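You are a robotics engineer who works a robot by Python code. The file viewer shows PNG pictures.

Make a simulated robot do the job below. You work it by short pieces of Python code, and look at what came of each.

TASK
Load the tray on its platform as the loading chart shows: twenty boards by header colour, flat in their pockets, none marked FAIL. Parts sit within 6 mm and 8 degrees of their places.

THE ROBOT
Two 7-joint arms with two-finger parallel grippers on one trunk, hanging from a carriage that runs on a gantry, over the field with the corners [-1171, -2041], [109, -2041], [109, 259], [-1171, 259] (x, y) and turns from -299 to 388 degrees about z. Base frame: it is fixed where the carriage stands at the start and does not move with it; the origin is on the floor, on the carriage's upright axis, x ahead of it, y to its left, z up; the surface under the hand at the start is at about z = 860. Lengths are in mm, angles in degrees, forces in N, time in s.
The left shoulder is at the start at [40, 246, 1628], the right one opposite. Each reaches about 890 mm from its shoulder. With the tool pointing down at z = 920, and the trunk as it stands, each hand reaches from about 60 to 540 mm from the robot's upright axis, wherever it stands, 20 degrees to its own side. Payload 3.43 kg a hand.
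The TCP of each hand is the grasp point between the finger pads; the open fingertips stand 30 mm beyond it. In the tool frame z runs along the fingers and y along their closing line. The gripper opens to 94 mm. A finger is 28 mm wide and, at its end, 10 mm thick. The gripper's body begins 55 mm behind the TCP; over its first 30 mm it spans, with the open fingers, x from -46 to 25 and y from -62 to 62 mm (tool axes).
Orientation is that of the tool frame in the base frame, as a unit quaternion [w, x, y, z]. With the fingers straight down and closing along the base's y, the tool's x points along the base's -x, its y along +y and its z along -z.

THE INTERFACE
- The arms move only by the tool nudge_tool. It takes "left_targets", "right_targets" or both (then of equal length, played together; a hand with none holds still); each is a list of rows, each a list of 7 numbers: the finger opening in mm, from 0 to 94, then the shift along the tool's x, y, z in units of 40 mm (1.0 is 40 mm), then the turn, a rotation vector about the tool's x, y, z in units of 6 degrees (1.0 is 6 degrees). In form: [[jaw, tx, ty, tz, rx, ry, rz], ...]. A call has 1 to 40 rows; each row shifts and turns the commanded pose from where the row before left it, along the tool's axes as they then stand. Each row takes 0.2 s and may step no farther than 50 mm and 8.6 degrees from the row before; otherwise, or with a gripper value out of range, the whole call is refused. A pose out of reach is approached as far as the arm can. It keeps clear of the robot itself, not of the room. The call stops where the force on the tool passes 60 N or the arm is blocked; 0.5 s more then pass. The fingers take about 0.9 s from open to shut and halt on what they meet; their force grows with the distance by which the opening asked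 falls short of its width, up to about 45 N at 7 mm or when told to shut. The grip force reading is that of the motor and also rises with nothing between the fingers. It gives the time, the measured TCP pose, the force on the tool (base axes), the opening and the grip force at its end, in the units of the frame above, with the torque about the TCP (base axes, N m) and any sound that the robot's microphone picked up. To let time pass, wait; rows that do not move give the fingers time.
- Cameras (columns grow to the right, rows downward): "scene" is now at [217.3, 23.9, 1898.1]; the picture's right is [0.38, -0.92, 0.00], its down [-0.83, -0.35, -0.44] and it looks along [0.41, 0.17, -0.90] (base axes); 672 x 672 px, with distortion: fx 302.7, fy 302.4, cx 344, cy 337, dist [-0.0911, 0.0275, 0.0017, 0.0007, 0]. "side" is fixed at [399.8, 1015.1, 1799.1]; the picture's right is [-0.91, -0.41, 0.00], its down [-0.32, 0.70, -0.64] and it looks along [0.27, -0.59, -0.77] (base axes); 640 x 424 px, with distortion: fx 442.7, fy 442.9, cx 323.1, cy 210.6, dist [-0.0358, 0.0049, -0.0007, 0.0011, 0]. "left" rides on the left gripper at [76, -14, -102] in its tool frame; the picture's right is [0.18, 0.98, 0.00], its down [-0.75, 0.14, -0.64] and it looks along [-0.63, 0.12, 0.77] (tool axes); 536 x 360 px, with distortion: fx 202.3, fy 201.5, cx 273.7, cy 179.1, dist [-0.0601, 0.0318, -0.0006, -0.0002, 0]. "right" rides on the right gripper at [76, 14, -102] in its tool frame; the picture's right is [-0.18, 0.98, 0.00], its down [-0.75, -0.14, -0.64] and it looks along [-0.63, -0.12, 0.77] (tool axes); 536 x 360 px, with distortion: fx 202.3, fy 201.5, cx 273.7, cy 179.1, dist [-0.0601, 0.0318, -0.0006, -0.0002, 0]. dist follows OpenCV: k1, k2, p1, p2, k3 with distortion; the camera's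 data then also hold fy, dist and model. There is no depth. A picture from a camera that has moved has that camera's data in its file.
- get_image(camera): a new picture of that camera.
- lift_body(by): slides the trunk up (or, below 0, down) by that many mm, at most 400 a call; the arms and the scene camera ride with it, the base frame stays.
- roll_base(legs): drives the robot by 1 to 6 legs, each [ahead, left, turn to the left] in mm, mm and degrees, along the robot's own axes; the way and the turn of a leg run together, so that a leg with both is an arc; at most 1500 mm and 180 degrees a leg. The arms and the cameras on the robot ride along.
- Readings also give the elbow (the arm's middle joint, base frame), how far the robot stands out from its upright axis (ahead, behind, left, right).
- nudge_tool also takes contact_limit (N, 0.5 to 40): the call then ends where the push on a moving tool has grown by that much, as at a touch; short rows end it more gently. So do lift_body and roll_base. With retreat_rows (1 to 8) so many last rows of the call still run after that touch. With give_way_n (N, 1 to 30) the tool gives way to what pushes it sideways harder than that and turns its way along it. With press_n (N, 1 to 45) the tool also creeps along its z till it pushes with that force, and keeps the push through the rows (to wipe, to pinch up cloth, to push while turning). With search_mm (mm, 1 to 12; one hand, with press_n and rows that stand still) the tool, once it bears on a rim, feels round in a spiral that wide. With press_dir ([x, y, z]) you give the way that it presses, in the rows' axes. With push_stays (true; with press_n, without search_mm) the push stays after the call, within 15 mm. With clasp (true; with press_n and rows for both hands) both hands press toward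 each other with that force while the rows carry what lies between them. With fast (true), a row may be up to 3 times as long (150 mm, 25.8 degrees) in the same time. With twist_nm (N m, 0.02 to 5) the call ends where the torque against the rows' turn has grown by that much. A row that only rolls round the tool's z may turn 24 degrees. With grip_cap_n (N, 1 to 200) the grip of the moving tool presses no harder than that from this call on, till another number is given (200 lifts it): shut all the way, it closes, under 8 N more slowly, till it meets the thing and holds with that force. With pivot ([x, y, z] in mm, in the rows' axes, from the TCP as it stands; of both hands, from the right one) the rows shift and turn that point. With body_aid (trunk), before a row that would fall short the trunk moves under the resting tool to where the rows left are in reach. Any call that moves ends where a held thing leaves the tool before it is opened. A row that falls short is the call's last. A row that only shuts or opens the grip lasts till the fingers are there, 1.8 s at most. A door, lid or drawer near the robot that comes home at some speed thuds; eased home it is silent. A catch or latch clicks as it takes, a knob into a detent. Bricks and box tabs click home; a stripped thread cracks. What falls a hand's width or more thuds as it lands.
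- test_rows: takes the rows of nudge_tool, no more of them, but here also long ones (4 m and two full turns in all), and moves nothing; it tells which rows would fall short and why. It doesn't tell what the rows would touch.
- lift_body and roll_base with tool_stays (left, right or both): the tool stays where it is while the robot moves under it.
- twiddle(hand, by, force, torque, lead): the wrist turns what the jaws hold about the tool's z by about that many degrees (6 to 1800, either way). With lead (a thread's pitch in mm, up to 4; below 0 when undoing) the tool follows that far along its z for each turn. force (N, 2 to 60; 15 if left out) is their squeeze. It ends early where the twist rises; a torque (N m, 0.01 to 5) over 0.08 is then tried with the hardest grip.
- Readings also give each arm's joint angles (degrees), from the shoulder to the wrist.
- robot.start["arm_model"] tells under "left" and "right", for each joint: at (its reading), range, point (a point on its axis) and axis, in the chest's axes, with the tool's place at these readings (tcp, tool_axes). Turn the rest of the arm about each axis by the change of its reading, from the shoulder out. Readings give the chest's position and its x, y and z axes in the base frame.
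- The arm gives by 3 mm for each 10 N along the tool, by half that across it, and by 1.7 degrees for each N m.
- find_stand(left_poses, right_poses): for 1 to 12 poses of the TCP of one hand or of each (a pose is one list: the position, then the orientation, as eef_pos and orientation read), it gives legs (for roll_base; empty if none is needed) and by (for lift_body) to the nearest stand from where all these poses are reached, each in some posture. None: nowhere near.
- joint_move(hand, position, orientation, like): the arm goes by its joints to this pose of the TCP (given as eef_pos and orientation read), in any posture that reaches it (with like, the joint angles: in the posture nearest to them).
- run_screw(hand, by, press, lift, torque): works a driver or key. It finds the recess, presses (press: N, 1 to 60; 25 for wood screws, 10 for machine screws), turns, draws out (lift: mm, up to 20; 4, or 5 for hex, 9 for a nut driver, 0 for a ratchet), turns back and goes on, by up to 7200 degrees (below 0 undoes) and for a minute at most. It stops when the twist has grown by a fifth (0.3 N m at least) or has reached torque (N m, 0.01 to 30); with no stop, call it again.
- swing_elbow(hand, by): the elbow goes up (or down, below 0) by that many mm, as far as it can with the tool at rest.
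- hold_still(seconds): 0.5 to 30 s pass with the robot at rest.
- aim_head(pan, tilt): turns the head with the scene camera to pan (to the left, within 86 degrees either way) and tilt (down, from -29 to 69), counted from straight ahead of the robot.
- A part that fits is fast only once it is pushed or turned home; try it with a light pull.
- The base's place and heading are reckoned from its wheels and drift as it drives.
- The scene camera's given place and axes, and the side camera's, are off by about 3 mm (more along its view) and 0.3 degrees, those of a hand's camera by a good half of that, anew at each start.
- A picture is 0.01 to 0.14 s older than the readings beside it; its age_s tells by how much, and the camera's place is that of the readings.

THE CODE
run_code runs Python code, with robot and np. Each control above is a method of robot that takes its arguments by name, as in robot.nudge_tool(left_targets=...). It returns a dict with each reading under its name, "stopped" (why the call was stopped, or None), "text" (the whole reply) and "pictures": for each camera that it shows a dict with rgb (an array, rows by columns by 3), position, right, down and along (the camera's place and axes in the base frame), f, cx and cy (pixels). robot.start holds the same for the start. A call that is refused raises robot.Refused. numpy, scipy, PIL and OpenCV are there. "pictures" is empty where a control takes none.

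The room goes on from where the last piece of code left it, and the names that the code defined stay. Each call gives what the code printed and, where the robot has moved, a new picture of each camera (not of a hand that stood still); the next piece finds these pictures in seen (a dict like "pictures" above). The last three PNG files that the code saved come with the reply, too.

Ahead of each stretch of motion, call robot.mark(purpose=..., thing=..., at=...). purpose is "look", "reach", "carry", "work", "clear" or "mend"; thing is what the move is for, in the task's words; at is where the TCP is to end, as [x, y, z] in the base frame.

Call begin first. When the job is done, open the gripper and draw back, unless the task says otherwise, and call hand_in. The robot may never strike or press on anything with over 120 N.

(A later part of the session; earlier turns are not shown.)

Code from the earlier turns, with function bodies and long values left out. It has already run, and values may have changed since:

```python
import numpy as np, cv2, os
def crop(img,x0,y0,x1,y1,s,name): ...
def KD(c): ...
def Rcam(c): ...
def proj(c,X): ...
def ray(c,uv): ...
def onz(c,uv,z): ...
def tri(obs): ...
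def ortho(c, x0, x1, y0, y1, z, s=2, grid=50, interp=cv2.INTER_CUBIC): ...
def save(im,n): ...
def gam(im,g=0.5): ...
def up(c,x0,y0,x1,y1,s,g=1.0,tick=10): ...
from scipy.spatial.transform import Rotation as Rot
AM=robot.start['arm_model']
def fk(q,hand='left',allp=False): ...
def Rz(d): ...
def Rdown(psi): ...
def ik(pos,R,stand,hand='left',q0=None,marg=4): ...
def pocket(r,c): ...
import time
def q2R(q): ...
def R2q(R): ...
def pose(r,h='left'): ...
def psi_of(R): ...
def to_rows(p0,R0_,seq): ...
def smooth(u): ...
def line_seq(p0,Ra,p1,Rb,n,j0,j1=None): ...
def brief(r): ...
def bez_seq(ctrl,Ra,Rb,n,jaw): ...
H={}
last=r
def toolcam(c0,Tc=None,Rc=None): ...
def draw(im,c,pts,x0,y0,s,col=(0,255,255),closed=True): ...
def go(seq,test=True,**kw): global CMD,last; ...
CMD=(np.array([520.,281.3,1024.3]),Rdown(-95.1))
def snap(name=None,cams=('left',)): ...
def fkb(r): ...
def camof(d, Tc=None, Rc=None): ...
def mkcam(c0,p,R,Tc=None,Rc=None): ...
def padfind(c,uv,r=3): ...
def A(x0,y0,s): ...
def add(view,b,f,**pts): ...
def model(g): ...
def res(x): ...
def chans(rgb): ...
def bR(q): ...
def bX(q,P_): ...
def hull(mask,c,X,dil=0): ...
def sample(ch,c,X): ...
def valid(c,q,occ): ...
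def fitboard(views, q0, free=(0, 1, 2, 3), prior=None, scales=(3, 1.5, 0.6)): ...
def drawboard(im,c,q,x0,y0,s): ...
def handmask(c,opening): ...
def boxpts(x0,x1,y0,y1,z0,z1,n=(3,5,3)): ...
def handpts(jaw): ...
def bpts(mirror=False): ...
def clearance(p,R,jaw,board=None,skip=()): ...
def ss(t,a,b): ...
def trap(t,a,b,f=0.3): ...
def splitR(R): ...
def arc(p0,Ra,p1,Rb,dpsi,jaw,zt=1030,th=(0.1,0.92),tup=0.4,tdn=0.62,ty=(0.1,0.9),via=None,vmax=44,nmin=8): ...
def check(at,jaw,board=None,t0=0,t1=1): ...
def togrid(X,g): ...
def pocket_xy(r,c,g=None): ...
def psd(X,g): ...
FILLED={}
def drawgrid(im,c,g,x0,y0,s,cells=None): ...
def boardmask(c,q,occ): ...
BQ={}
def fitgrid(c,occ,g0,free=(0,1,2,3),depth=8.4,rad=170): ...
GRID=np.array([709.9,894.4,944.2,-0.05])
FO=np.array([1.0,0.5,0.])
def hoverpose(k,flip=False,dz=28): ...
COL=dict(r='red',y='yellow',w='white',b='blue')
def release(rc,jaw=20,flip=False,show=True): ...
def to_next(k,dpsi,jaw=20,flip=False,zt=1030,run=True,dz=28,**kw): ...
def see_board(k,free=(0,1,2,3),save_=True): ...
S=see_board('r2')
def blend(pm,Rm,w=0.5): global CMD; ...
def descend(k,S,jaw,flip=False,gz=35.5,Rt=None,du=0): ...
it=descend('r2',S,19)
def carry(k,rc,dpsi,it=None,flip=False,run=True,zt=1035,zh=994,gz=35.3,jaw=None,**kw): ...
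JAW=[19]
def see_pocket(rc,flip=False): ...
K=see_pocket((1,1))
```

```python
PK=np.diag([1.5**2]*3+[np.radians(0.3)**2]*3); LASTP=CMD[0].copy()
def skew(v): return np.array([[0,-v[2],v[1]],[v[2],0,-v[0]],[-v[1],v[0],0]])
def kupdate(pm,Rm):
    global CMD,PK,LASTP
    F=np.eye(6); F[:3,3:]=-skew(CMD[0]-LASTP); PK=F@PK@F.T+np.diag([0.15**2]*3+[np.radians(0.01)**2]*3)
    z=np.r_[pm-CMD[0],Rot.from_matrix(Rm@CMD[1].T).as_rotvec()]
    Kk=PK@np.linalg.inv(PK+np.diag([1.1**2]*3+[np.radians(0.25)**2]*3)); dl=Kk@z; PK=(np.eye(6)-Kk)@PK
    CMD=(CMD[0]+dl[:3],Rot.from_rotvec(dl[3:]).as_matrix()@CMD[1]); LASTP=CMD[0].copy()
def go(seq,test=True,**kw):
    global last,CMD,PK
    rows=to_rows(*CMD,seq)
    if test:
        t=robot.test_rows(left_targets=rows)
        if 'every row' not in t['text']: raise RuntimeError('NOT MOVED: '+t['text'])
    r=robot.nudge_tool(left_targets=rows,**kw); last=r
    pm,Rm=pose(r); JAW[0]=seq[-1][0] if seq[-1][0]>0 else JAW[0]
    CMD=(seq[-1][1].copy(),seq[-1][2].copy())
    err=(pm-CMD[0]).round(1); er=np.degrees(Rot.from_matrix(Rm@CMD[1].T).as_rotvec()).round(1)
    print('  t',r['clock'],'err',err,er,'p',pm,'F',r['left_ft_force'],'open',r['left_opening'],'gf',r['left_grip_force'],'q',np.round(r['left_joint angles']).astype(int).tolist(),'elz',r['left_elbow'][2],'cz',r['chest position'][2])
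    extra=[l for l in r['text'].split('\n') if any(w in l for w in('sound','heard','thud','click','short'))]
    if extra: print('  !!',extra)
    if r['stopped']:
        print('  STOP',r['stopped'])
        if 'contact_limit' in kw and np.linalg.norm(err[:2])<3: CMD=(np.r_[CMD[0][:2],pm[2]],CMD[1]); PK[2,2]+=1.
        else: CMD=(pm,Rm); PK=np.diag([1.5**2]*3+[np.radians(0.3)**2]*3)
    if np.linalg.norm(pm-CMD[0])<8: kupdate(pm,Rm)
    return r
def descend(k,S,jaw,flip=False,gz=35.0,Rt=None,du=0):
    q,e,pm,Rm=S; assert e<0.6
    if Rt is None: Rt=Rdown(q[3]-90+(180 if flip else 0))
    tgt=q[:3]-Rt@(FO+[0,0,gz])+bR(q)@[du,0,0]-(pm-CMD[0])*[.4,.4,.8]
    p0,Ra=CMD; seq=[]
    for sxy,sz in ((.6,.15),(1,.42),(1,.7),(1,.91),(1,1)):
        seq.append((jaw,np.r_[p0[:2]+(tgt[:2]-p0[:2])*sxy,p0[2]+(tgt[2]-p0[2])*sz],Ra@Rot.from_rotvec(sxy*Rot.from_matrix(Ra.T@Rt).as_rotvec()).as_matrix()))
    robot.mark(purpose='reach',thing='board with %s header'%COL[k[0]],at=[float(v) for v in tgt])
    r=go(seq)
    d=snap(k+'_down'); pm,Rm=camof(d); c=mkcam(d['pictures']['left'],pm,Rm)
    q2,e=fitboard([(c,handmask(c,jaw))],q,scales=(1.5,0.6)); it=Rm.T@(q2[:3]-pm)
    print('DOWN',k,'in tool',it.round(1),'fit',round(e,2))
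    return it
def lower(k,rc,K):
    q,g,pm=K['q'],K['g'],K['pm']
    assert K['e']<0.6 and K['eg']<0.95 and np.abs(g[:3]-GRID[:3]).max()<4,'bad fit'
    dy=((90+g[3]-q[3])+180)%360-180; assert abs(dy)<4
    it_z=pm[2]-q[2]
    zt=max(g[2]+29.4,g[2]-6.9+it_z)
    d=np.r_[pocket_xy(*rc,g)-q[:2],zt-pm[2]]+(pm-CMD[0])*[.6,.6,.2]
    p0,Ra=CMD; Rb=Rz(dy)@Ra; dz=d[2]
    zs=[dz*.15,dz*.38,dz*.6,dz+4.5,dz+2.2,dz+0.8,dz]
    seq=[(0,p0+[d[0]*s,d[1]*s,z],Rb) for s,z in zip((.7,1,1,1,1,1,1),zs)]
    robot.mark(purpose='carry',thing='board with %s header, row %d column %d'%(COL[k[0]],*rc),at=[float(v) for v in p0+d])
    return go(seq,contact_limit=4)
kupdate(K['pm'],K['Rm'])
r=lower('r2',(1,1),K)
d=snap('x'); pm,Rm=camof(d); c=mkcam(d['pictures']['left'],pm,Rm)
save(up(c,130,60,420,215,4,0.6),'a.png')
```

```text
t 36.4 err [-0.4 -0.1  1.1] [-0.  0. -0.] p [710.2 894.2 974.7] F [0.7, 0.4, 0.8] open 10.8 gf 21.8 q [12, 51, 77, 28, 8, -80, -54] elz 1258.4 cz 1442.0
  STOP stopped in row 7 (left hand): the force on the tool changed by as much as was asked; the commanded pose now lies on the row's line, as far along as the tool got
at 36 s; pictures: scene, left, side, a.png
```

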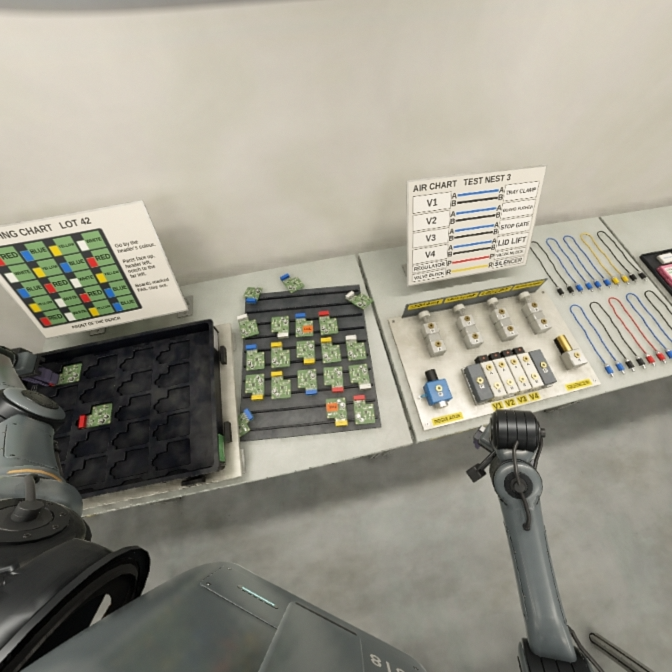

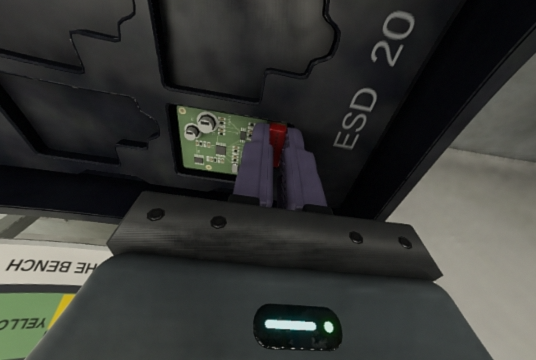

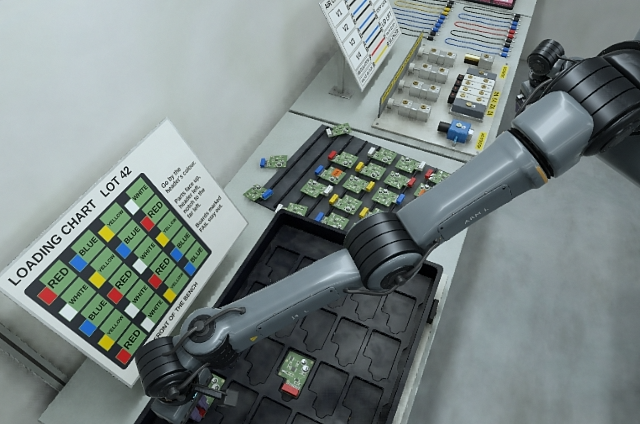

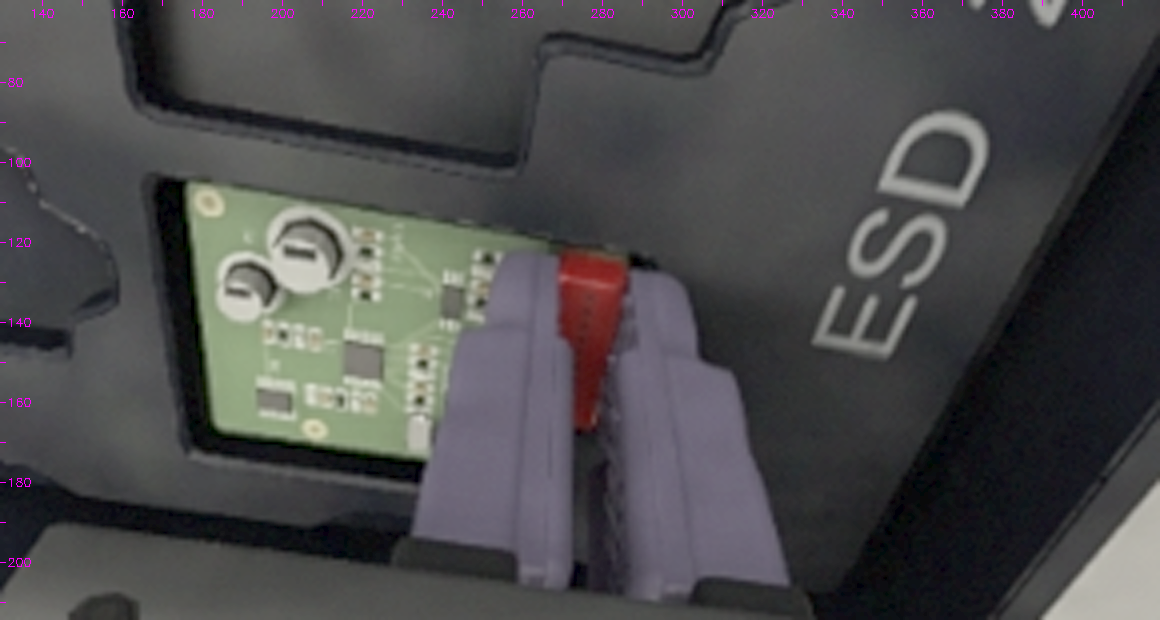

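```python
def lower(k,rc,K):
    q,g,pm=K['q'],K['g'],K['pm']
    assert K['e']<0.6 and K['eg']<0.95 and np.abs(g[:3]-GRID[:3]).max()<4,'bad fit'
    dy=((90+g[3]-q[3])+180)%360-180; assert abs(dy)<4
    it_z=pm[2]-q[2]
    zt=max(g[2]+30.2,g[2]-6.7+it_z)
    d=np.r_[pocket_xy(*rc,g)-q[:2],zt-pm[2]]+(pm-CMD[0])*[.6,.6,.2]
    p0,Ra=CMD; Rb=Rz(dy)@Ra; dz=d[2]
    zs=[dz*.15,dz*.38,dz*.6,dz+4,dz+1.5,dz]
    seq=[(0,p0+[d[0]*s,d[1]*s,z],Rb) for s,z in zip((.7,1,1,1,1,1),zs)]
    robot.mark(purpose='carry',thing='board with %s header, row %d column %d'%(COL[k[0]],*rc),at=[float(v) for v in p0+d])
    r=go(seq,contact_limit=4)
    assert r['left_eef_pos'][2]<zt+2.5,'stopped high'
    return r
def okgrip(it): assert abs(it[0]-1)<3 and abs(it[1]-.5)<2.5 and 32<it[2]<39,'grip off'
release((1,1),19)
r=to_next('r3',-98,jaw=19,vmax=47,th=(0.06,0.92),tup=0.25,tdn=0.72)
S=see_board('r3')
it=descend('r3',S,19); okgrip(it)
r=carry('r3',(5,1),98,it)
K=see_pocket((5,1))
```

```text
t 36.9 err [-0.3  0.  -0. ] [-0.  0. -0.] p [710.2 894.3 974.7] F [-1.4, -0.4, 0.2] open 19.0 gf 0.1 q [12, 51, 77, 28, 8, -80, -54] elz 1258.4 cz 1442.0
RELEASED (1, 1) off [ 1.3 -0.2] yaw -0.4 below top 8.0 tilt [ 0.6 -0. ] fit 0.39 0.71 33132 grid [710.7 894.8 945.2  -0. ]
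31 {'wallR': (20, 0.52), 'trayfill': (18, 0.12), 'mat': (20, 1.0)}
  t 43.9 err [ 3.1 -0.3  2. ] [0.  0.2 0.3] p [502.6  57.  942.5] F [0.6, -0.5, -0.6] open 19.0 gf 0.1 q [7, -2, -26, 92, 7, -99, -43] elz 1110.6 cz 1442.4
SEEN r3 [500.67  58.32 876.52  -7.91   0.     0.  ] moved [ 0.5  0.1 -0.5 -0.2  0.   0. ] fit 0.3
  t 45.3 err [0.6 0.  0.3] [0.  0.2 0. ] p [500.4  57.5 910.6] F [0.2, 0.6, 0.7] open 19.0 gf 0.1 q [6, -3, -25, 87, 6, -94, -44] elz 1108.0 cz 1442.4
DOWN r3 in tool [ 2.3  0.6 34.4] fit 0.37
32 {'plat': (28, 0.99), 'wallR': (19, 0.48), 'wallN': (21, 1.0), 'trayfill': (5, 0.99), 'mat': (20, 0.12)}
Traceback (most recent call last):
  File "code36", line 21, in <module>
    r=carry('r3',(5,1),98,it)
  File "code34", line 16, in carry
    return go(seq,grip_cap_n=25)
  File "code35", line 15, in go
    if 'every row' not in t['text']: raise RuntimeError('NOT MOVED: '+t['text'])
                                     ^^^^^^^^^^^^^^^^^^^^^^^^^^^^^^^^^^^^^^^^^^^
RuntimeError: NOT MOVED: left hand would fall short: row 9, 10, 11, 12, 13 (row 9: the arm would meet the robot's body; short by 10.0 mm and 1.0 degrees; another posture of the arm reaches the last pose; with body_aid the robot looks for a place from which the rows are in reach)
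at 45 s; pictures: scene, left, side, rel.png, hov.png
```

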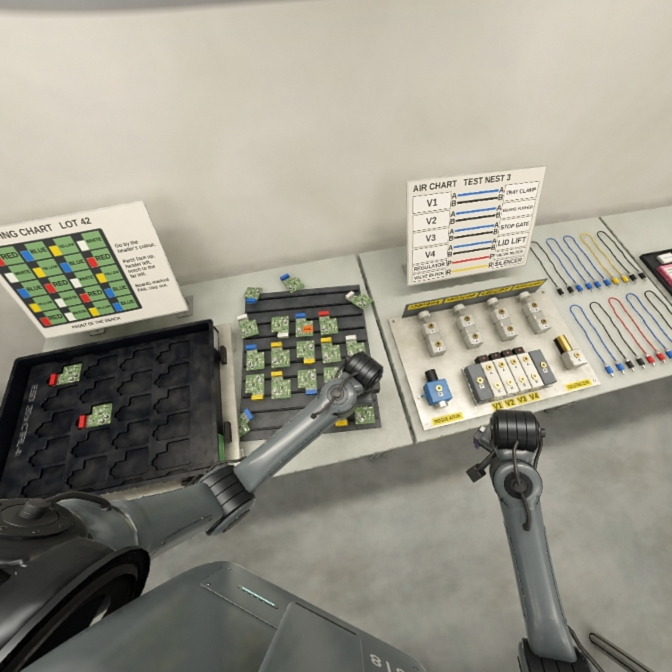

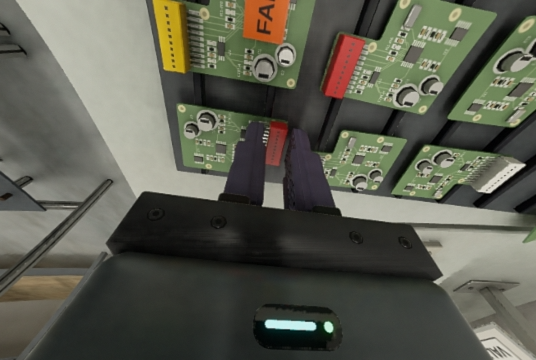

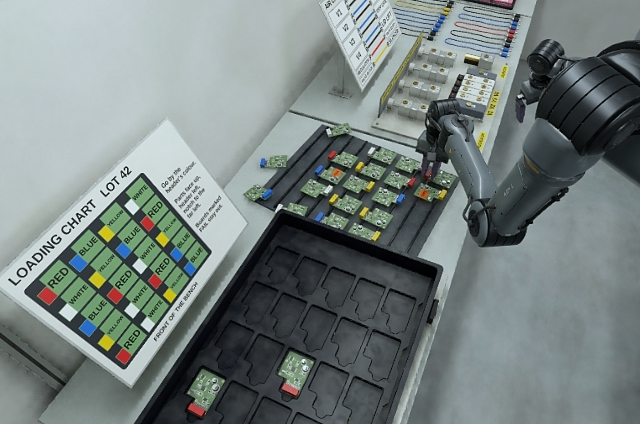

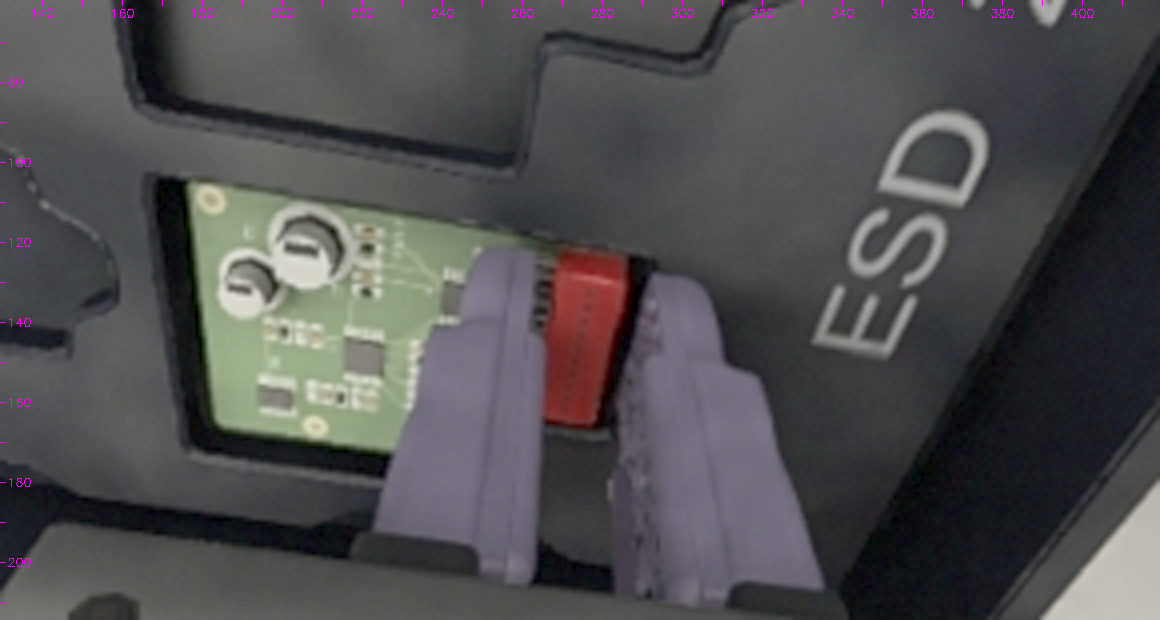

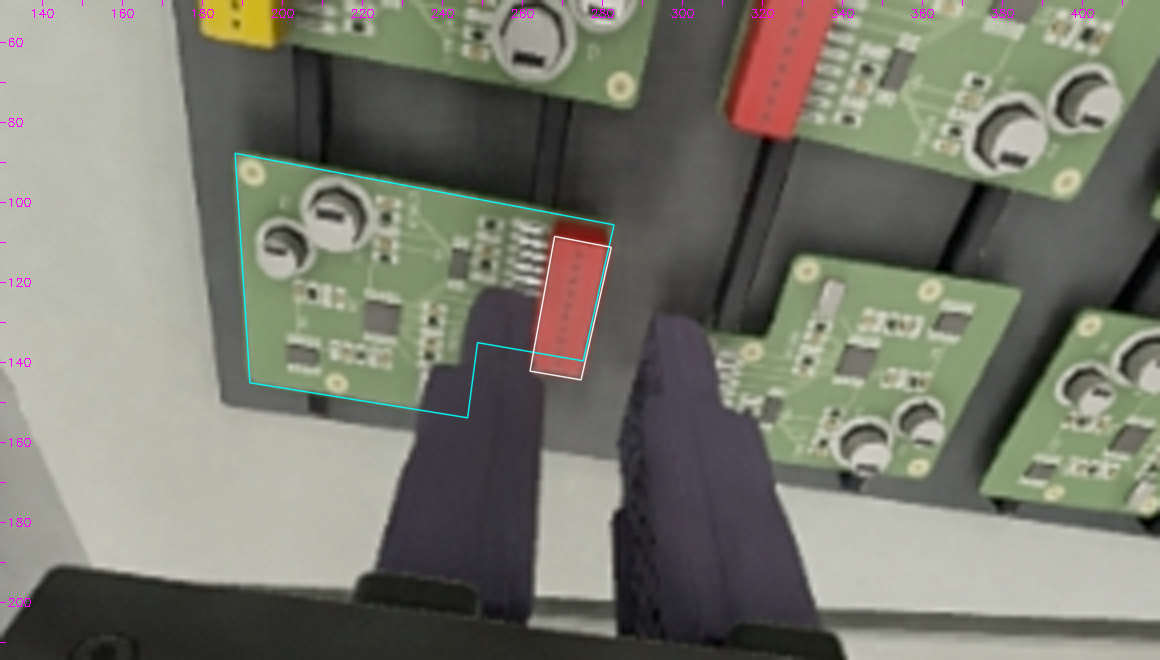

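```python
def reach_ok(seq):
    t=robot.test_rows(left_targets=to_rows(*CMD,seq))['text']; return ('every row' in t),t
VIAS=[(0,0),(40,0),(80,0),(120,0),(160,0),(-40,0)]
def carry(k,rc,dpsi,it=None,flip=False,run=True,zt=1035,zh=994,gz=35.3,jaw=None,vias=None,**kw):
    R1=Rdown(180 if flip else 0); p1=np.r_[pocket_xy(*rc),zh]-R1@FO
    p0,Ra=CMD; pre=[]
    if it is not None:
        dz=it[2]-gz
        if dz>0.9 or dz<-2.5:
            p0=p0+Ra@[0,0,dz]; pre=[(JAW[0] if jaw is None else jaw,p0.copy(),Ra)]
    a=dict(th=(0.1,0.95),tup=0.34,tdn=0.7,ty=(0.1,0.9),vmax=47); a.update(kw)
    for via in (vias or VIAS):
        seq,at=arc(p0,Ra,p1,R1,dpsi,0,zt=zt,via=via,**a)
        seq=pre+[(0,p0.copy(),Ra)]+seq
        ck=check(at,11,flip,0.12,1)
        if not all(v[0]>=10 for kk,v in ck.items() if kk not in('trayfill','mat')): print('  via',via,'close',ck); continue
        ok,t=reach_ok(seq)
        if ok: break
        print('  via',via,t[:170])
    else: raise RuntimeError('no path')
    print('CARRY',k,rc,len(seq),via,ck)
    if not run: return
    robot.mark(purpose='carry',thing='board with %s header, row %d column %d'%(COL[k[0]],*rc),at=[float(p1[0]),float(p1[1]),974.])
    return go(seq,test=False,grip_cap_n=25)
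def to_next(k,dpsi,jaw=20,flip=False,zt=1030,run=True,dz=28,vias=None,pose1=None,**kw):
    p1,R1=hoverpose(k,flip,dz) if pose1 is None else pose1
    p0,Ra=CMD
    a=dict(th=(0.07,0.92),tup=0.28,tdn=0.7,ty=(0.07,0.9),vmax=47); a.update(kw)
    for via in (vias or VIAS):
        seq,at=arc(p0,Ra,p1,R1,dpsi,jaw,zt=zt,via=via,**a)
        ck=check(at,jaw,None,0.12,1)
        if not all(v[0]>=10 for kk,v in ck.items() if kk not in('trayfill',)): print('  via',via,'close',ck); continue
        ok,t=reach_ok(seq)
        if ok: break
        print('  via',via,t[:170])
    else: raise RuntimeError('no path')
    print('NEXT',k,len(seq),via,ck)
    if not run: return
    robot.mark(purpose='reach',thing='board with %s header'%COL[k[0]],at=[float(v) for v in p1])
    return go(seq,test=False)
r=carry('r3',(5,1),98,it)
K=see_pocket((5,1))
```

```text
via (0, 0) left hand would fall short: row 9, 10, 11, 12, 13 (row 9: the arm would meet the robot's body; short by 10.0 mm and 1.0 degrees; another posture of the arm reaches the la
  via (40, 0) left hand would fall short: row 10, 11, 12 (row 10: the arm would meet the robot's body; short by 33.0 mm and 5.0 degrees; another posture of the arm reaches the last pos
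  via (80, 0) left hand would fall short: row 10, 11 (row 10: the arm would meet the robot's body; short by 21.0 mm and 3.0 degrees; another posture of the arm reaches the last pose; w
  via (120, 0) left hand would fall short: row 11, 12 (row 11: the arm would meet the robot's body; short by 23.0 mm and 3.0 degrees; another posture of the arm reaches the last pose; w
CARRY r3 (5, 1) 35 (160, 0) {'plat': (28, 0.99), 'wallR': (19, 0.48), 'wallN': (21, 1.0), 'trayfill': (5, 0.99), 'mat': (20, 0.12)}
  t 53.5 err [ 1.3  1.5 -0.7] [-0.2  0.  -0.1] p [432.3 895.5 993.3] F [-0.2, 0.3, 0.6] open 11.2 gf 22.6 q [-8, 17, 102, 85, 20, -104, -85] elz 1134.4 cz 1442.6
HELD in tool [ 2.1  0.6 33.4] yaw -0.0 tilt [ 0.2 -0.5] fit 0.43 0.44 | grid [710.1 893.6 943.2  -0. ] 0.6 9029 | off [0.8 1.8]
at 54 s; pictures: scene, left, side, pk.png
```

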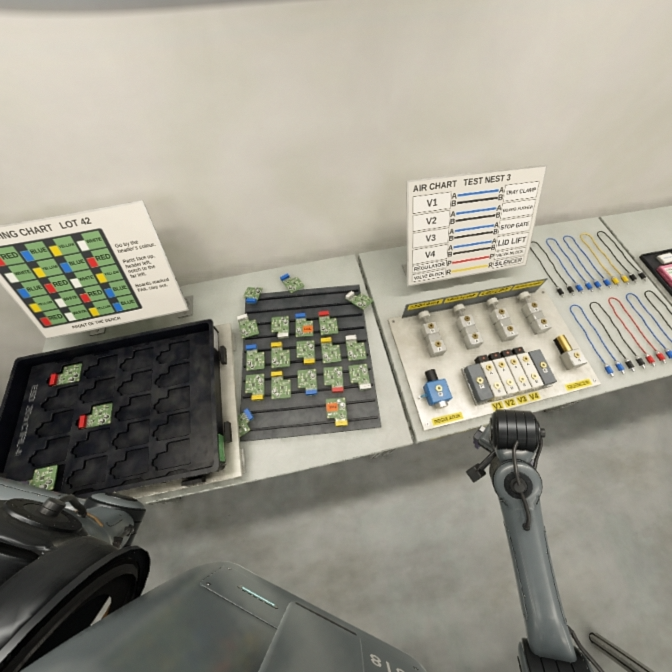

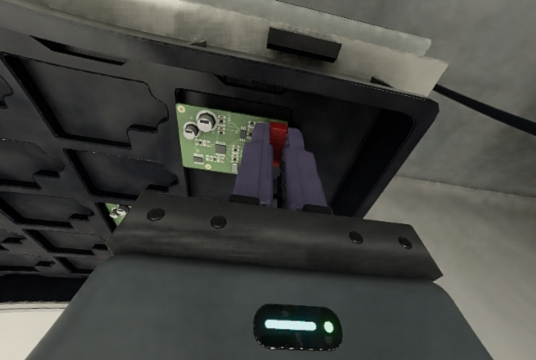

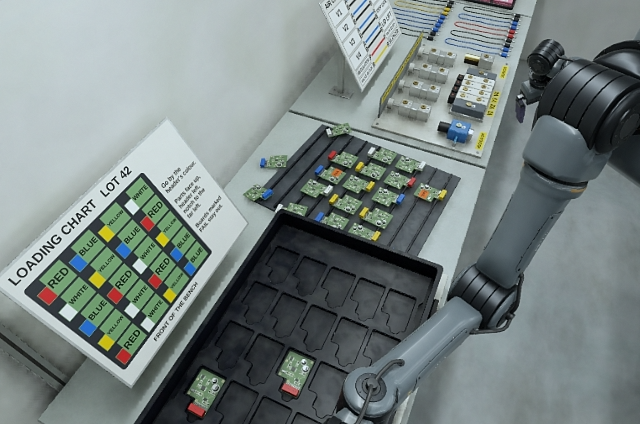

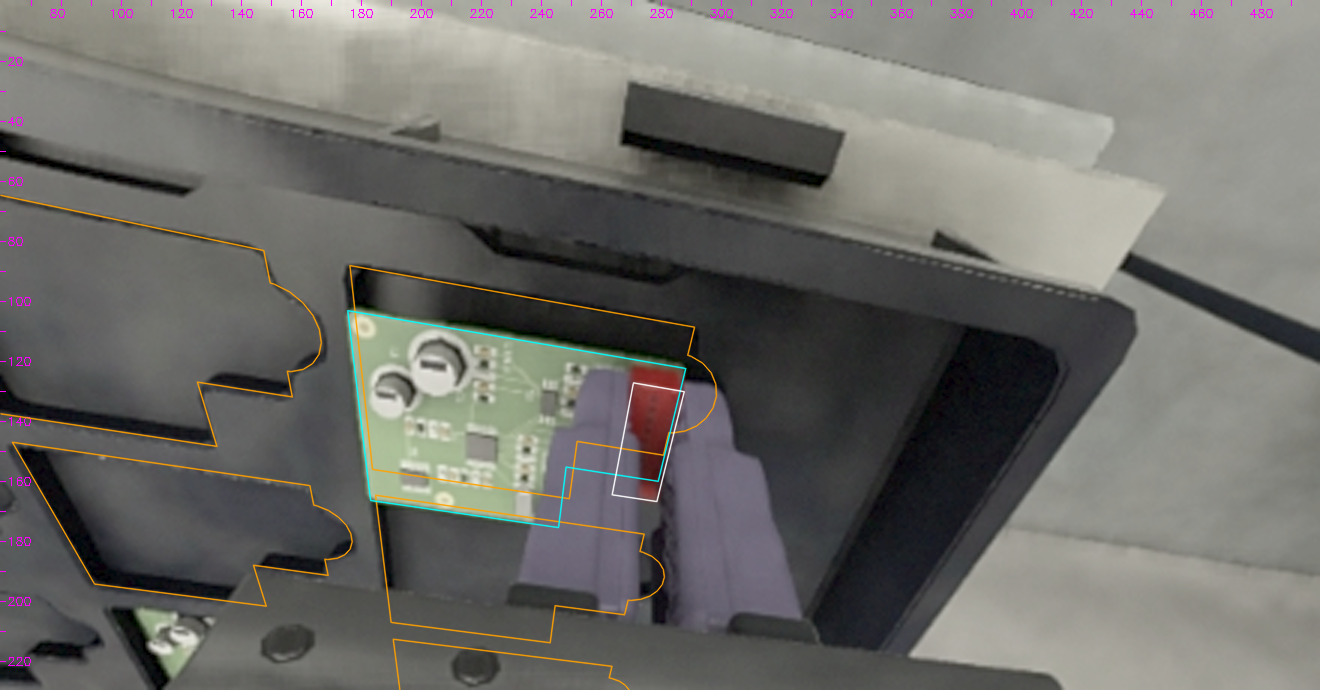

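```python
r=lower('r3',(5,1),K)
release((5,1),20)
r=to_next('r4',82,jaw=20)
S=see_board('r4')
it=descend('r4',S,20); okgrip(it)
r=carry('r4',(4,3),-82,it)
K=see_pocket((4,3))
```

```text
t 55.4 err [0.  0.1 0.5] [-0.1  0.   0.1] p [431.7 893.1 973.7] F [-1.2, -0.7, 0.8] open 11.2 gf 22.4 q [-7, 16, 102, 83, 20, -101, -86] elz 1131.9 cz 1442.6
  STOP stopped in row 6 (left hand): the force on the tool changed by as much as was asked; the commanded pose now lies on the row's line, as far along as the tool got
  t 55.9 err [0.1 0.1 0.1] [-0.1  0.   0.1] p [431.8 893.1 973.8] F [0.2, -0.2, 0.9] open 19.6 gf 0.0 q [-7, 16, 102, 83, 20, -101, -86] elz 1131.9 cz 1442.6
RELEASED (5, 1) off [0.4 0.7] yaw -0.2 below top 4.8 tilt [ 0.9 -0.6] fit 0.51 0.54 8649 grid [710.5 892.5 942.5  -0. ]
  via (0, 0) left hand would fall short: row 10, 11, 12, 13, 14, 15, 16, 17, 18, 19, 20, 21, 22, 23 (row 10: the arm would meet the robot's body; short by 24.0 mm and 2.0 degrees; ano
  via (40, 0) left hand would fall short: row 10, 11, 12, 13, 14, 15, 16, 17, 18, 19, 20, 21, 22, 23 (row 10: the arm would meet the robot's body; short by 36.0 mm and 3.0 degrees; ano
  via (80, 0) left hand would fall short: row 10, 11, 12, 13, 14, 15, 16, 17, 18, 19, 20, 21, 22, 23 (row 10: the arm would meet the robot's body; short by 31.0 mm and 3.0 degrees; ano
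  via (120, 0) left hand would fall short: row 10, 11, 12, 13, 14, 15, 16, 17, 18, 19, 20, 21, 22, 23, 24 (row 10: the arm would meet the robot's body; short by 23.0 mm and 2.0 degrees;
  via (160, 0) left hand would fall short: row 11, 12, 13, 14, 15, 16, 17, 18, 19, 20, 21, 22, 23, 24, 25 (row 11: the arm would meet the robot's body; short by 45.0 mm and 4.0 degrees;
  via (-40, 0) left hand would fall short: row 10, 11, 12, 13, 14, 15, 16, 17, 18, 19, 20, 21, 22, 23, 25 (row 10: the arm would meet the robot's body; short by 6.0 mm and 1.0 degrees; 
Traceback (most recent call last):
  File "code38", line 4, in <module>
    r=to_next('r4',82,jaw=20)
  File "code37", line 37, in to_next
    else: raise RuntimeError('no path')
          ^^^^^^^^^^^^^^^^^^^^^^^^^^^^^
RuntimeError: no path
at 56 s; pictures: scene, left, side, rel.png
```

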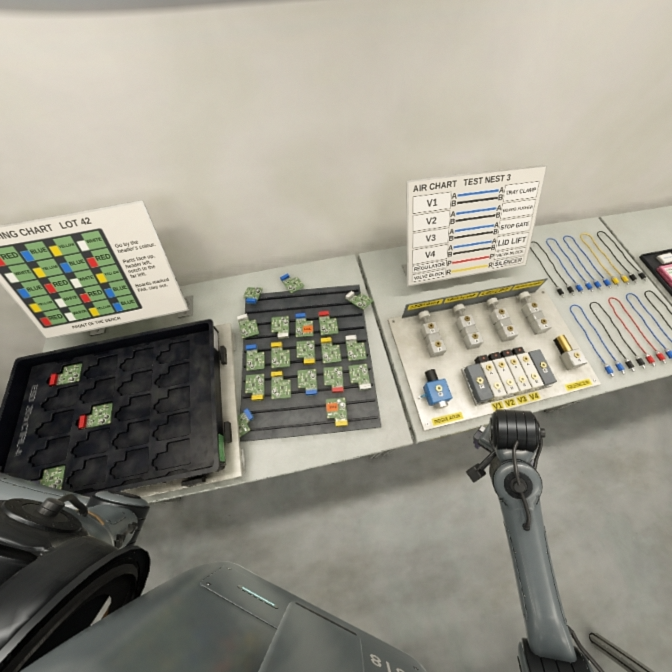

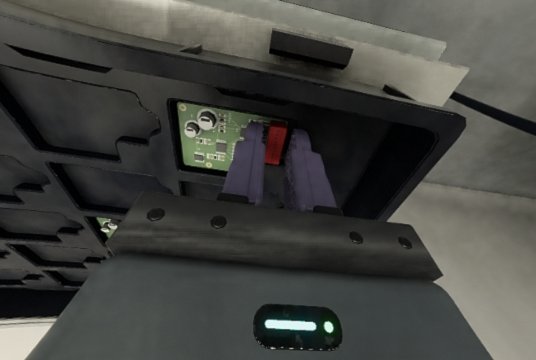

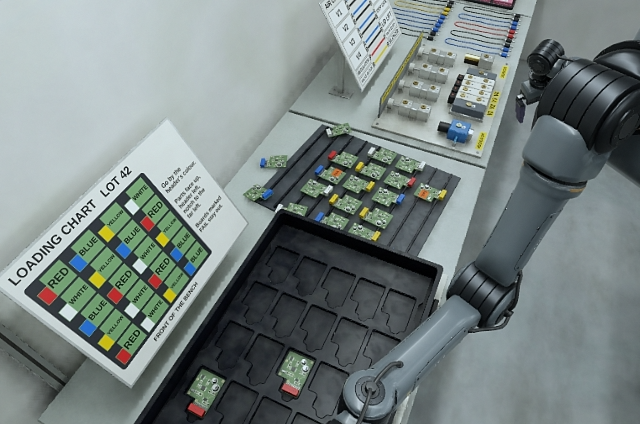

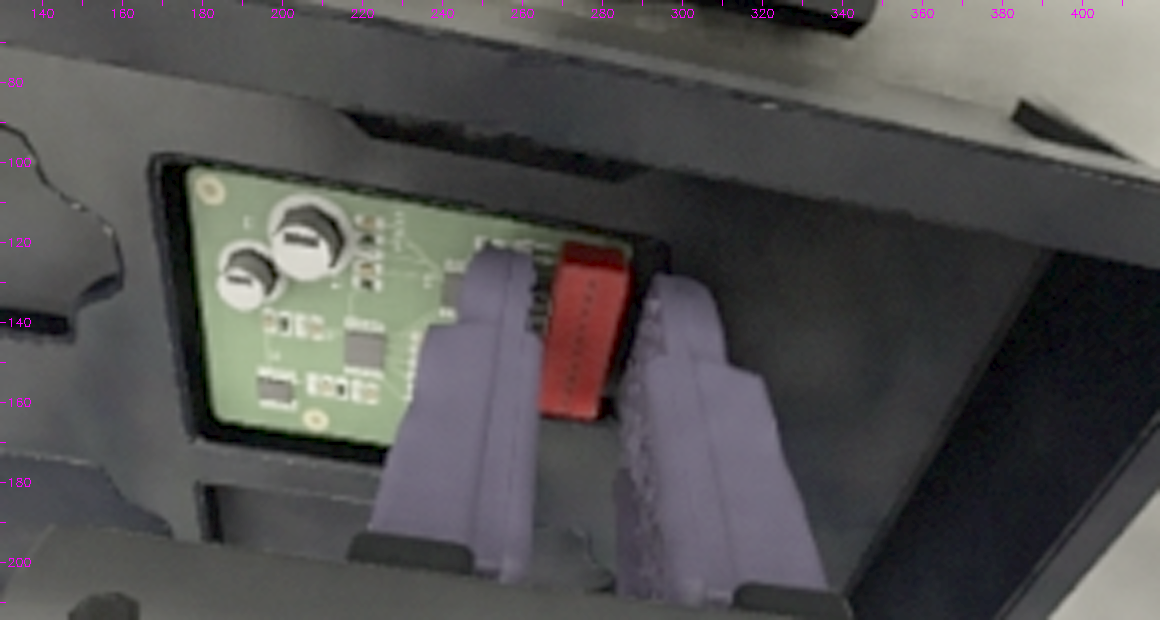

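```python
p1,R1=hoverpose('r4')
t0=time.time()
for ty in ((0.05,0.45),(0.3,0.95),(0.55,0.98)):
  for via in ((80,0),(160,0),(240,0)):
    for zt in (1022,):
        seq,at=arc(*CMD,p1,R1,82,20,zt=zt,via=via,th=(0.07,0.92),tup=0.2,tdn=0.6,ty=ty,vmax=47)
        ok,t=reach_ok(seq); print(ty,via,zt,len(seq),t[28:200] if not ok else 'OK')
print(time.time()-t0)
```

```text
(0.05, 0.45) (80, 0) 1022 31 row 8, 9, 10, 11, 12, 13, 14, 15, 16, 17, 18, 19, 20, 25 (row 8: the arm would meet the robot's body; short by 27.0 mm and 7.0 degrees; another posture of the arm reaches t
(0.05, 0.45) (160, 0) 1022 33 row 8, 9, 10, 11, 12, 13, 14, 15, 16, 17, 18, 19, 20, 21, 28 (row 8: the arm would meet the robot's body; short by 18.0 mm and 4.0 degrees; another posture of the arm reach
(0.05, 0.45) (240, 0) 1022 36 row 9, 10, 11, 12, 13, 14, 15, 16, 17, 18, 19, 20, 21 (row 9: the arm would meet the robot's body; short by 35.0 mm and 7.0 degrees; another posture of the arm reaches the 
(0.3, 0.95) (80, 0) 1022 30 row 12, 13, 14, 15, 16, 17, 18, 19, 20, 21, 22, 23, 24, 25, 26, 27 (row 12: the arm would meet the robot's body; short by 23.0 mm and 2.0 degrees; another posture of the ar
(0.3, 0.95) (160, 0) 1022 33 row 13, 14, 15, 16, 17, 18, 19, 20, 21, 22, 23, 24, 25, 26, 27, 28 (row 13: the arm would meet the robot's body; short by 33.0 mm and 2.0 degrees; another posture of the ar
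(0.3, 0.95) (240, 0) 1022 36 row 14, 15, 16, 17, 18, 19, 20, 21, 22, 23, 24, 25, 26, 27, 28, 29, 30 (row 14: the arm would meet the robot's body; short by 34.0 mm and 2.0 degrees; another posture of th
(0.55, 0.98) (80, 0) 1022 30 row 13, 14, 15, 16, 17, 18, 19, 20, 21, 22, 23, 24, 25, 26, 27, 28, 29 (row 13: the arm would meet the robot's body; short by 42.0 mm and 0.0 degrees; another posture of th
(0.55, 0.98) (160, 0) 1022 33 row 13, 14, 15, 16, 17, 18, 19, 20, 21, 22, 23, 24, 25, 26, 27, 28, 29, 30, 31, 32 (row 13: the arm would meet the robot's body; short by 11.0 mm and 0.0 degrees; another p
(0.55, 0.98) (240, 0) 1022 36 row 14, 15, 16, 17, 18, 19, 20, 21, 22, 23, 24, 25, 26, 27, 28, 29, 30, 31, 32, 33, 34, 35 (row 14: the arm would meet the robot's body; short by 11.0 mm and 0.0 degrees; a
14.12649917602539
at 56 s; pictures: scene, side
```

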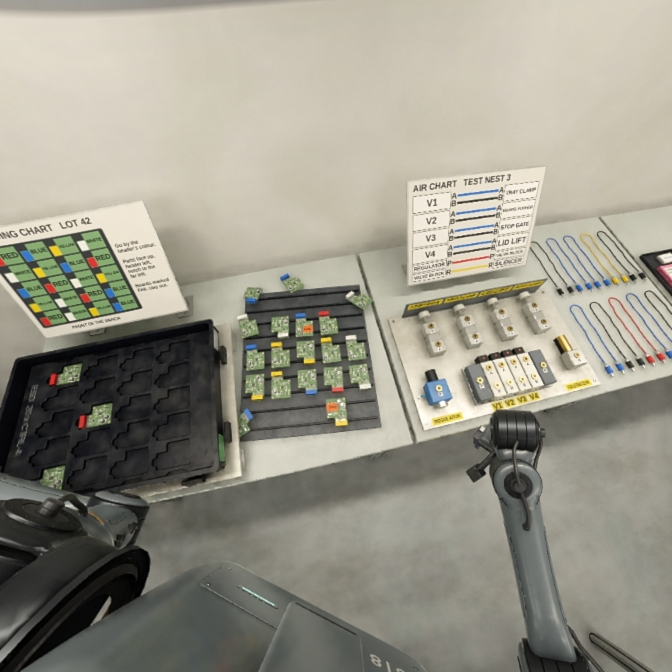

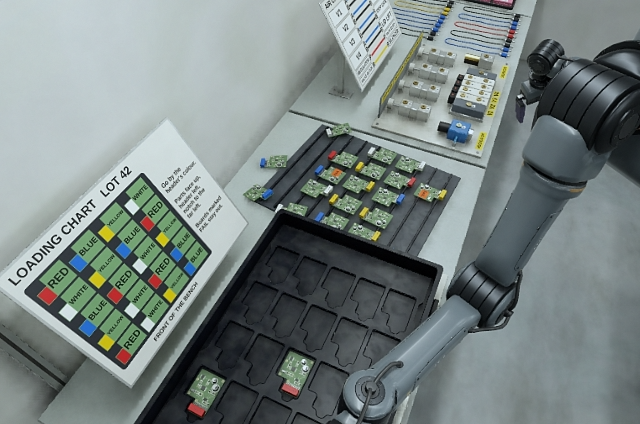

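```python
def jac(q):
    m=AM['left']; R=np.eye(3); t=np.zeros(3); Ps=[];As=[]
    for i in range(7):
        p=np.array(m['point'][i]); a=np.array(m['axis'][i]); a=a/np.linalg.norm(a)
        Ps.append(R@p+t); As.append(R@a)
        Ri=cv2.Rodrigues(a*np.radians(q[i]-m['at'][i]))[0]; t=R@(p-Ri@p)+t; R=R@Ri
    pos=R@np.array(m['tcp'])+t; ax=R@np.array(m['tool_axes']).T
    J=np.array([np.r_[np.cross(a,pos-p),a] for a,p in zip(As,Ps)]).T
    return pos,ax,J,Ps
def simq(q,seq,stand,W=np.ones(7)):
    x,y,h,z=stand; Rb=Rz(h); q=np.array(q,float); out=[]
    for _,p,R in seq:
        p=Rb.T@(p-[x,y,z]); R=Rb.T@R
        for it_ in range(8):
            a,b,J,Ps=jac(q); e=np.r_[p-a,cv2.Rodrigues(R@b.T)[0].ravel()]
            Wi=np.diag(1/W); dq=np.degrees(Wi@J.T@np.linalg.solve(J@Wi@J.T+1e-6*np.diag([1e4]*3+[1]*3),e)); q+=dq*min(1,4/np.abs(dq).max())
        out.append((q.copy(),Ps[3].copy()))
    return out
ST=(105,251.4,-35.14,1442)
def swivel(q):
    a,b,J,Ps=jac(q); n=Ps[5]-Ps[1]; n/=np.linalg.norm(n); e=Ps[3]-Ps[1]; l=np.cross([0,0,1],n); l/=np.linalg.norm(l); dn=np.cross(l,n)
    return np.degrees(np.arctan2(e@l,e@dn))
for a_,b_ in (('r1_up','p32_hover'),('rel32','r2_hover'),('r2_down','hov11'),('rel11','r3_hover'),('r3_down','hov51')):
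    pa,Ra=pose(H[a_]); pb,Rb=pose(H[b_]); seq,_=arc(pa,Ra,pb,Rb,psi_of(Rb)-psi_of(Ra),0,via=(160,0) if b_=='hov51' else None)
    o=simq(H[a_]['left_joint angles'],seq,ST)
    print(a_,b_,o[-1][0].round(),H[b_]['left_joint angles'],'swivel',round(swivel(H[a_]['left_joint angles'])),round(swivel(o[-1][0])),round(swivel(H[b_]['left_joint angles'])),'min elbow r',round(min(np.hypot(*e[:2]) for _,e in o)))
seq,at=arc(*CMD,p1,R1,82,20,via=(80,0),th=(0.07,0.92),tup=0.28,tdn=0.7,ty=(0.07,0.9),vmax=47)
for i,(q_,e) in enumerate(simq(last['left_joint angles'],seq,ST)): print(i+1,q_.round(),e.round(),round(swivel(q_)))
```

```text
code40:17: RuntimeWarning: divide by zero encountered in scalar divide
  Wi=np.diag(1/W); dq=np.degrees(Wi@J.T@np.linalg.solve(J@Wi@J.T+1e-6*np.diag([1e4]*3+[1]*3),e)); q+=dq*min(1,4/np.abs(dq).max())
r1_up p32_hover [  -5.   14.   77.   92.   27. -107.  -69.] [-2.9, 13.6, 79.7, 92.5, 18.8, -106.2, -62.8] swivel -2 7 5 min elbow r 216
rel32 r2_hover [ -11.   -4.   -0.  111.  -19. -100.  -43.] [-11.2, -3.4, -0.3, 110.5, -17.4, -100.1, -43.9] swivel 3 -6 -5 min elbow r 188
r2_down hov11 [ 11.  48.  77.  35.  11. -85. -57.] [11.0, 49.1, 76.5, 34.4, 8.7, -84.5, -54.8] swivel -3 -6 -5 min elbow r 203
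rel11 r3_hover [  6.  -5. -18.  91. -18. -99. -25.] [6.9, -2.3, -25.5, 91.5, 6.8, -98.7, -43.4] swivel -6 -3 1 min elbow r 213
r3_down hov51 [ -10.   17.   99.   84.   30. -105.  -93.] [-8.3, 16.8, 101.5, 85.1, 19.9, -104.1, -85.3] swivel 0 5 4 min elbow r 241
1 [  -7.   16.  102.   84.   20. -101.  -86.] [  -7.  369. -314.] 2
2 [  -8.   16.  102.   85.   20. -102.  -86.] [  -8.  369. -314.] 3
3 [  -8.   16.  101.   86.   20. -104.  -85.] [ -10.  368. -314.] 3
4 [  -8.   15.  100.   89.   21. -106.  -83.] [ -11.  364. -315.] 4
5 [  -9.   14.   98.   92.   22. -108.  -80.] [ -12.  357. -318.] 6
6 [  -9.   12.   94.   96.   24. -110.  -76.] [ -13.  347. -321.] 7
7 [ -10.   10.   90.  100.   26. -112.  -70.] [ -15.  335. -324.] 9
8 [ -11.    7.   85.  105.   28. -114.  -62.] [ -18.  320. -327.] 11
9 [ -12.    5.   79.  109.   30. -115.  -53.] [ -21.  305. -329.] 13
10 [ -13.    2.   72.  114.   32. -115.  -43.] [ -27.  290. -331.] 15
11 [ -15.    1.   64.  118.   33. -116.  -32.] [ -34.  280. -331.] 16
12 [ -17.    0.   56.  121.   34. -116.  -20.] [ -41.  274. -329.] 17
13 [ -18.    1.   48.  124.   34. -115.   -8.] [ -47.  273. -328.] 18
14 [ -20.    2.   39.  125.   34. -115.    5.] [ -50.  278. -327.] 19
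15 [ -20.    4.   31.  127.   34. -115.   18.] [ -50.  286. -326.] 19
16 [ -20.    7.   23.  127.   33. -115.   31.] [ -45.  297. -326.] 19
17 [ -18.    9.   15.  127.   33. -115.   43.] [ -34.  308. -326.] 18
18 [ -15.   12.    8.  126.   32. -115.   56.] [ -18.  318. -328.] 18
19 [ -12.   13.    0.  124.   32. -115.   67.] [   4.  324. -329.] 17
20 [  -7.   14.   -7.  121.   32. -115.   78.] [  28.  325. -331.] 16
21 [  -3.   14.  -14.  119.   31. -116.   88.] [  53.  322. -331.] 16
22 [   1.   13.  -19.  115.   32. -115.   96.] [  74.  315. -332.] 15
23 [   4.   12.  -23.  112.   32. -114.  103.] [  89.  305. -332.] 14
24 [   5.   10.  -26.  108.   33. -112.  107.] [  99.  293. -332.] 13
25 [   6.    9.  -28.  104.   34. -109.  110.] [ 105.  282. -332.] 11
26 [   7.    7.  -28.  101.   35. -106.  111.] [ 108.  272. -332.] 10
27 [   7.    5.  -28.   98.   35. -104.  111.] [ 107.  263. -333.] 8
28 [   6.    4.  -28.   96.   35. -102.  110.] [ 104.  258. -334.] 7
29 [   6.    4.  -27.   95.   35. -101.  109.] [ 102.  254. -334.] 6
30 [   6.    3.  -27.   95.   35. -100.  109.] [ 101.  253. -335.] 6
at 56 s; pictures: none, as the robot has not moved
```

```python
def body(by,thing,purpose='reach',**kw):
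    global CMD,last,PK,LASTP
    robot.mark(purpose=purpose,thing=thing,at=[float(v) for v in CMD[0]+([0,0,by] if not kw else 0)])
    r=robot.lift_body(by=by,**kw); last=r; brief(r); pm,Rm=pose(r)
    CMD=(np.r_[CMD[0][:2],pm[2]],CMD[1]); PK=PK+np.diag([.5,.5,1.5,0,0,0]); LASTP=CMD[0].copy(); kupdate(pm,Rm)
    return r
# check with the model first
seq,at=arc(CMD[0]+[0,0,72],CMD[1],p1,R1,82,20,via=(40,0),th=(0.0,0.9),tup=0.28,tdn=0.65,ty=(0.0,0.88),vmax=47)
o=simq(last['left_joint angles'],seq,(105,251.4,-35.14,1514)); print(np.array([q_[[5,6]] for q_,_ in o]).round().T)
body(72,'board in row 5 column 1','clear')
r=to_next('r4',82,jaw=20,th=(0.0,0.9),tdn=0.65,ty=(0.0,0.88))
S=see_board('r4')
it=descend('r4',S,20); okgrip(it)
r=carry('r4',(4,3),-82,it)
K=see_pocket((4,3))
```

```text
[[-101. -101. -102. -102. -103. -103. -104. -104. -103. -103. -102. -102.
  -101. -102. -102. -103. -104. -104. -104. -102. -100.  -97.  -94.  -91.
   -88.  -87.  -86.]
 [ -85.  -84.  -81.  -77.  -72.  -65.  -57.  -48.  -37.  -25.  -11.    3.
    17.   32.   45.   58.   69.   79.   86.   90.   93.   94.   94.   93.
    93.   92.   92.]]
t 57.4 stop None p [ 432.7  893.9 1044.9] psi -0.00 zaxis [ 0.    -0.004 -1.   ] F [-0.1, -0.3, -1.0] open 19.6 gf 0.0 q [-7.3, 16.3, 102.1, 83.3, 18.9, -101.5, -85.1] el [309.1, 557.5, 1199.8] chest [104.0, 252.2, 1512.6]
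  via (0, 0) left hand would fall short: row 10, 11, 12, 13, 14, 15, 16, 17, 18, 19, 20, 21, 22, 23, 24 (row 10: the arm would meet the robot's body; short by 11.0 mm and 1.0 degrees;
  via (40, 0) left hand would fall short: row 10, 11, 12, 13, 14, 15, 16, 17, 18, 19, 21, 24 (row 10: the arm would meet the robot's body; short by 44.0 mm and 4.0 degrees; another pos
  via (80, 0) left hand would fall short: row 10, 11, 12, 13, 14, 15, 16, 17, 18, 19, 20, 24 (row 10: the arm would meet the robot's body; short by 45.0 mm and 4.0 degrees; another pos
  via (120, 0) left hand would fall short: row 10, 11, 12, 13, 14, 15, 16, 17, 18, 19, 20, 21 (row 10: the arm would meet the robot's body; short by 38.0 mm and 3.0 degrees; another pos
  via (160, 0) left hand would fall short: row 10, 11, 12, 13, 14, 15, 16, 17, 18, 19, 20, 21, 22 (row 10: the arm would meet the robot's body; short by 13.0 mm and 1.0 degrees; another
NEXT r4 28 (-40, 0) {'wallR': (20, 0.52), 'wallN': (24, 0.28), 'mat': (20, 1.0)}
  t 64.4 err [-2.6  0.4  2.1] [-0.2 -0.1 -0.1] p [533.2 113.7 942.6] F [-0.5, 0.0, -0.1] open 19.6 gf 0.0 q [5, -6, -20, 81, 48, -86, 89] elz 1182.0 cz 1514.1
SEEN r4 [534.02 106.99 877.13 171.31   0.     0.  ] moved [-1.2 -5.4  0.1 -0.2  0.   0. ] fit 0.32
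  t 65.7 err [-0.4  0.1  0.5] [-0.2 -0.1  0.1] p [534.3 107.8 910.9] F [-0.8, 0.3, -1.0] open 19.6 gf 0.1 q [6, -10, -14, 74, 44, -78, 88] elz 1185.1 cz 1514.1
DOWN r4 in tool [ 1.4 -0.1 34.6] fit 0.37
  via (0, 0) left hand would fall short: row 16 (row 16: the arm would meet the robot's body; short by 45.0 mm and 6.0 degrees; another posture of the arm reaches the last pose; with 
  via (40, 0) left hand would fall short: row 16, 17 (row 16: the arm would meet the robot's body; short by 46.0 mm and 6.0 degrees; another posture of the arm reaches the last pose; w
  via (80, 0) left hand would fall short: row 16, 17, 18, 20 (row 16: the arm would meet the robot's body; short by 24.0 mm and 3.0 degrees; another posture of the arm reaches the last
  via (120, 0) left hand would fall short: row 17, 18, 19, 20 (row 17: the arm would meet the robot's body; short by 23.0 mm and 3.0 degrees; another posture of the arm reaches the last
  via (160, 0) left hand would fall short: row 19, 20, 21 (row 19: the arm would meet the robot's body; short by 47.0 mm and 5.0 degrees; another posture of the arm reaches the last pos
CARRY r4 (4, 3) 22 (-40, 0) {'plat': (28, 0.99), 'wallR': (19, 0.54), 'trayfill': (5, 0.99), 'mat': (20, 0.12)}
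  t 71.2 err [ 0.5  0.7 -2.2] [-0.1 -0.3 -0.2] p [501.4 682.7 991.8] F [0.8, 0.0, -0.6] open 11.3 gf 22.7 q [-8, -5, 69, 103, 44, -98, -78] elz 1173.1 cz 1513.8
HELD in tool [ 1.7  0.7 33.5] yaw 0.0 tilt [-0.8 -0.9] fit 0.47 0.48 | grid [709.9 894.  943.1  -0. ] 0.66 50195 | off [0.5 0.5]
at 71 s; pictures: scene, right, left, side, hov.png, pk.png
```

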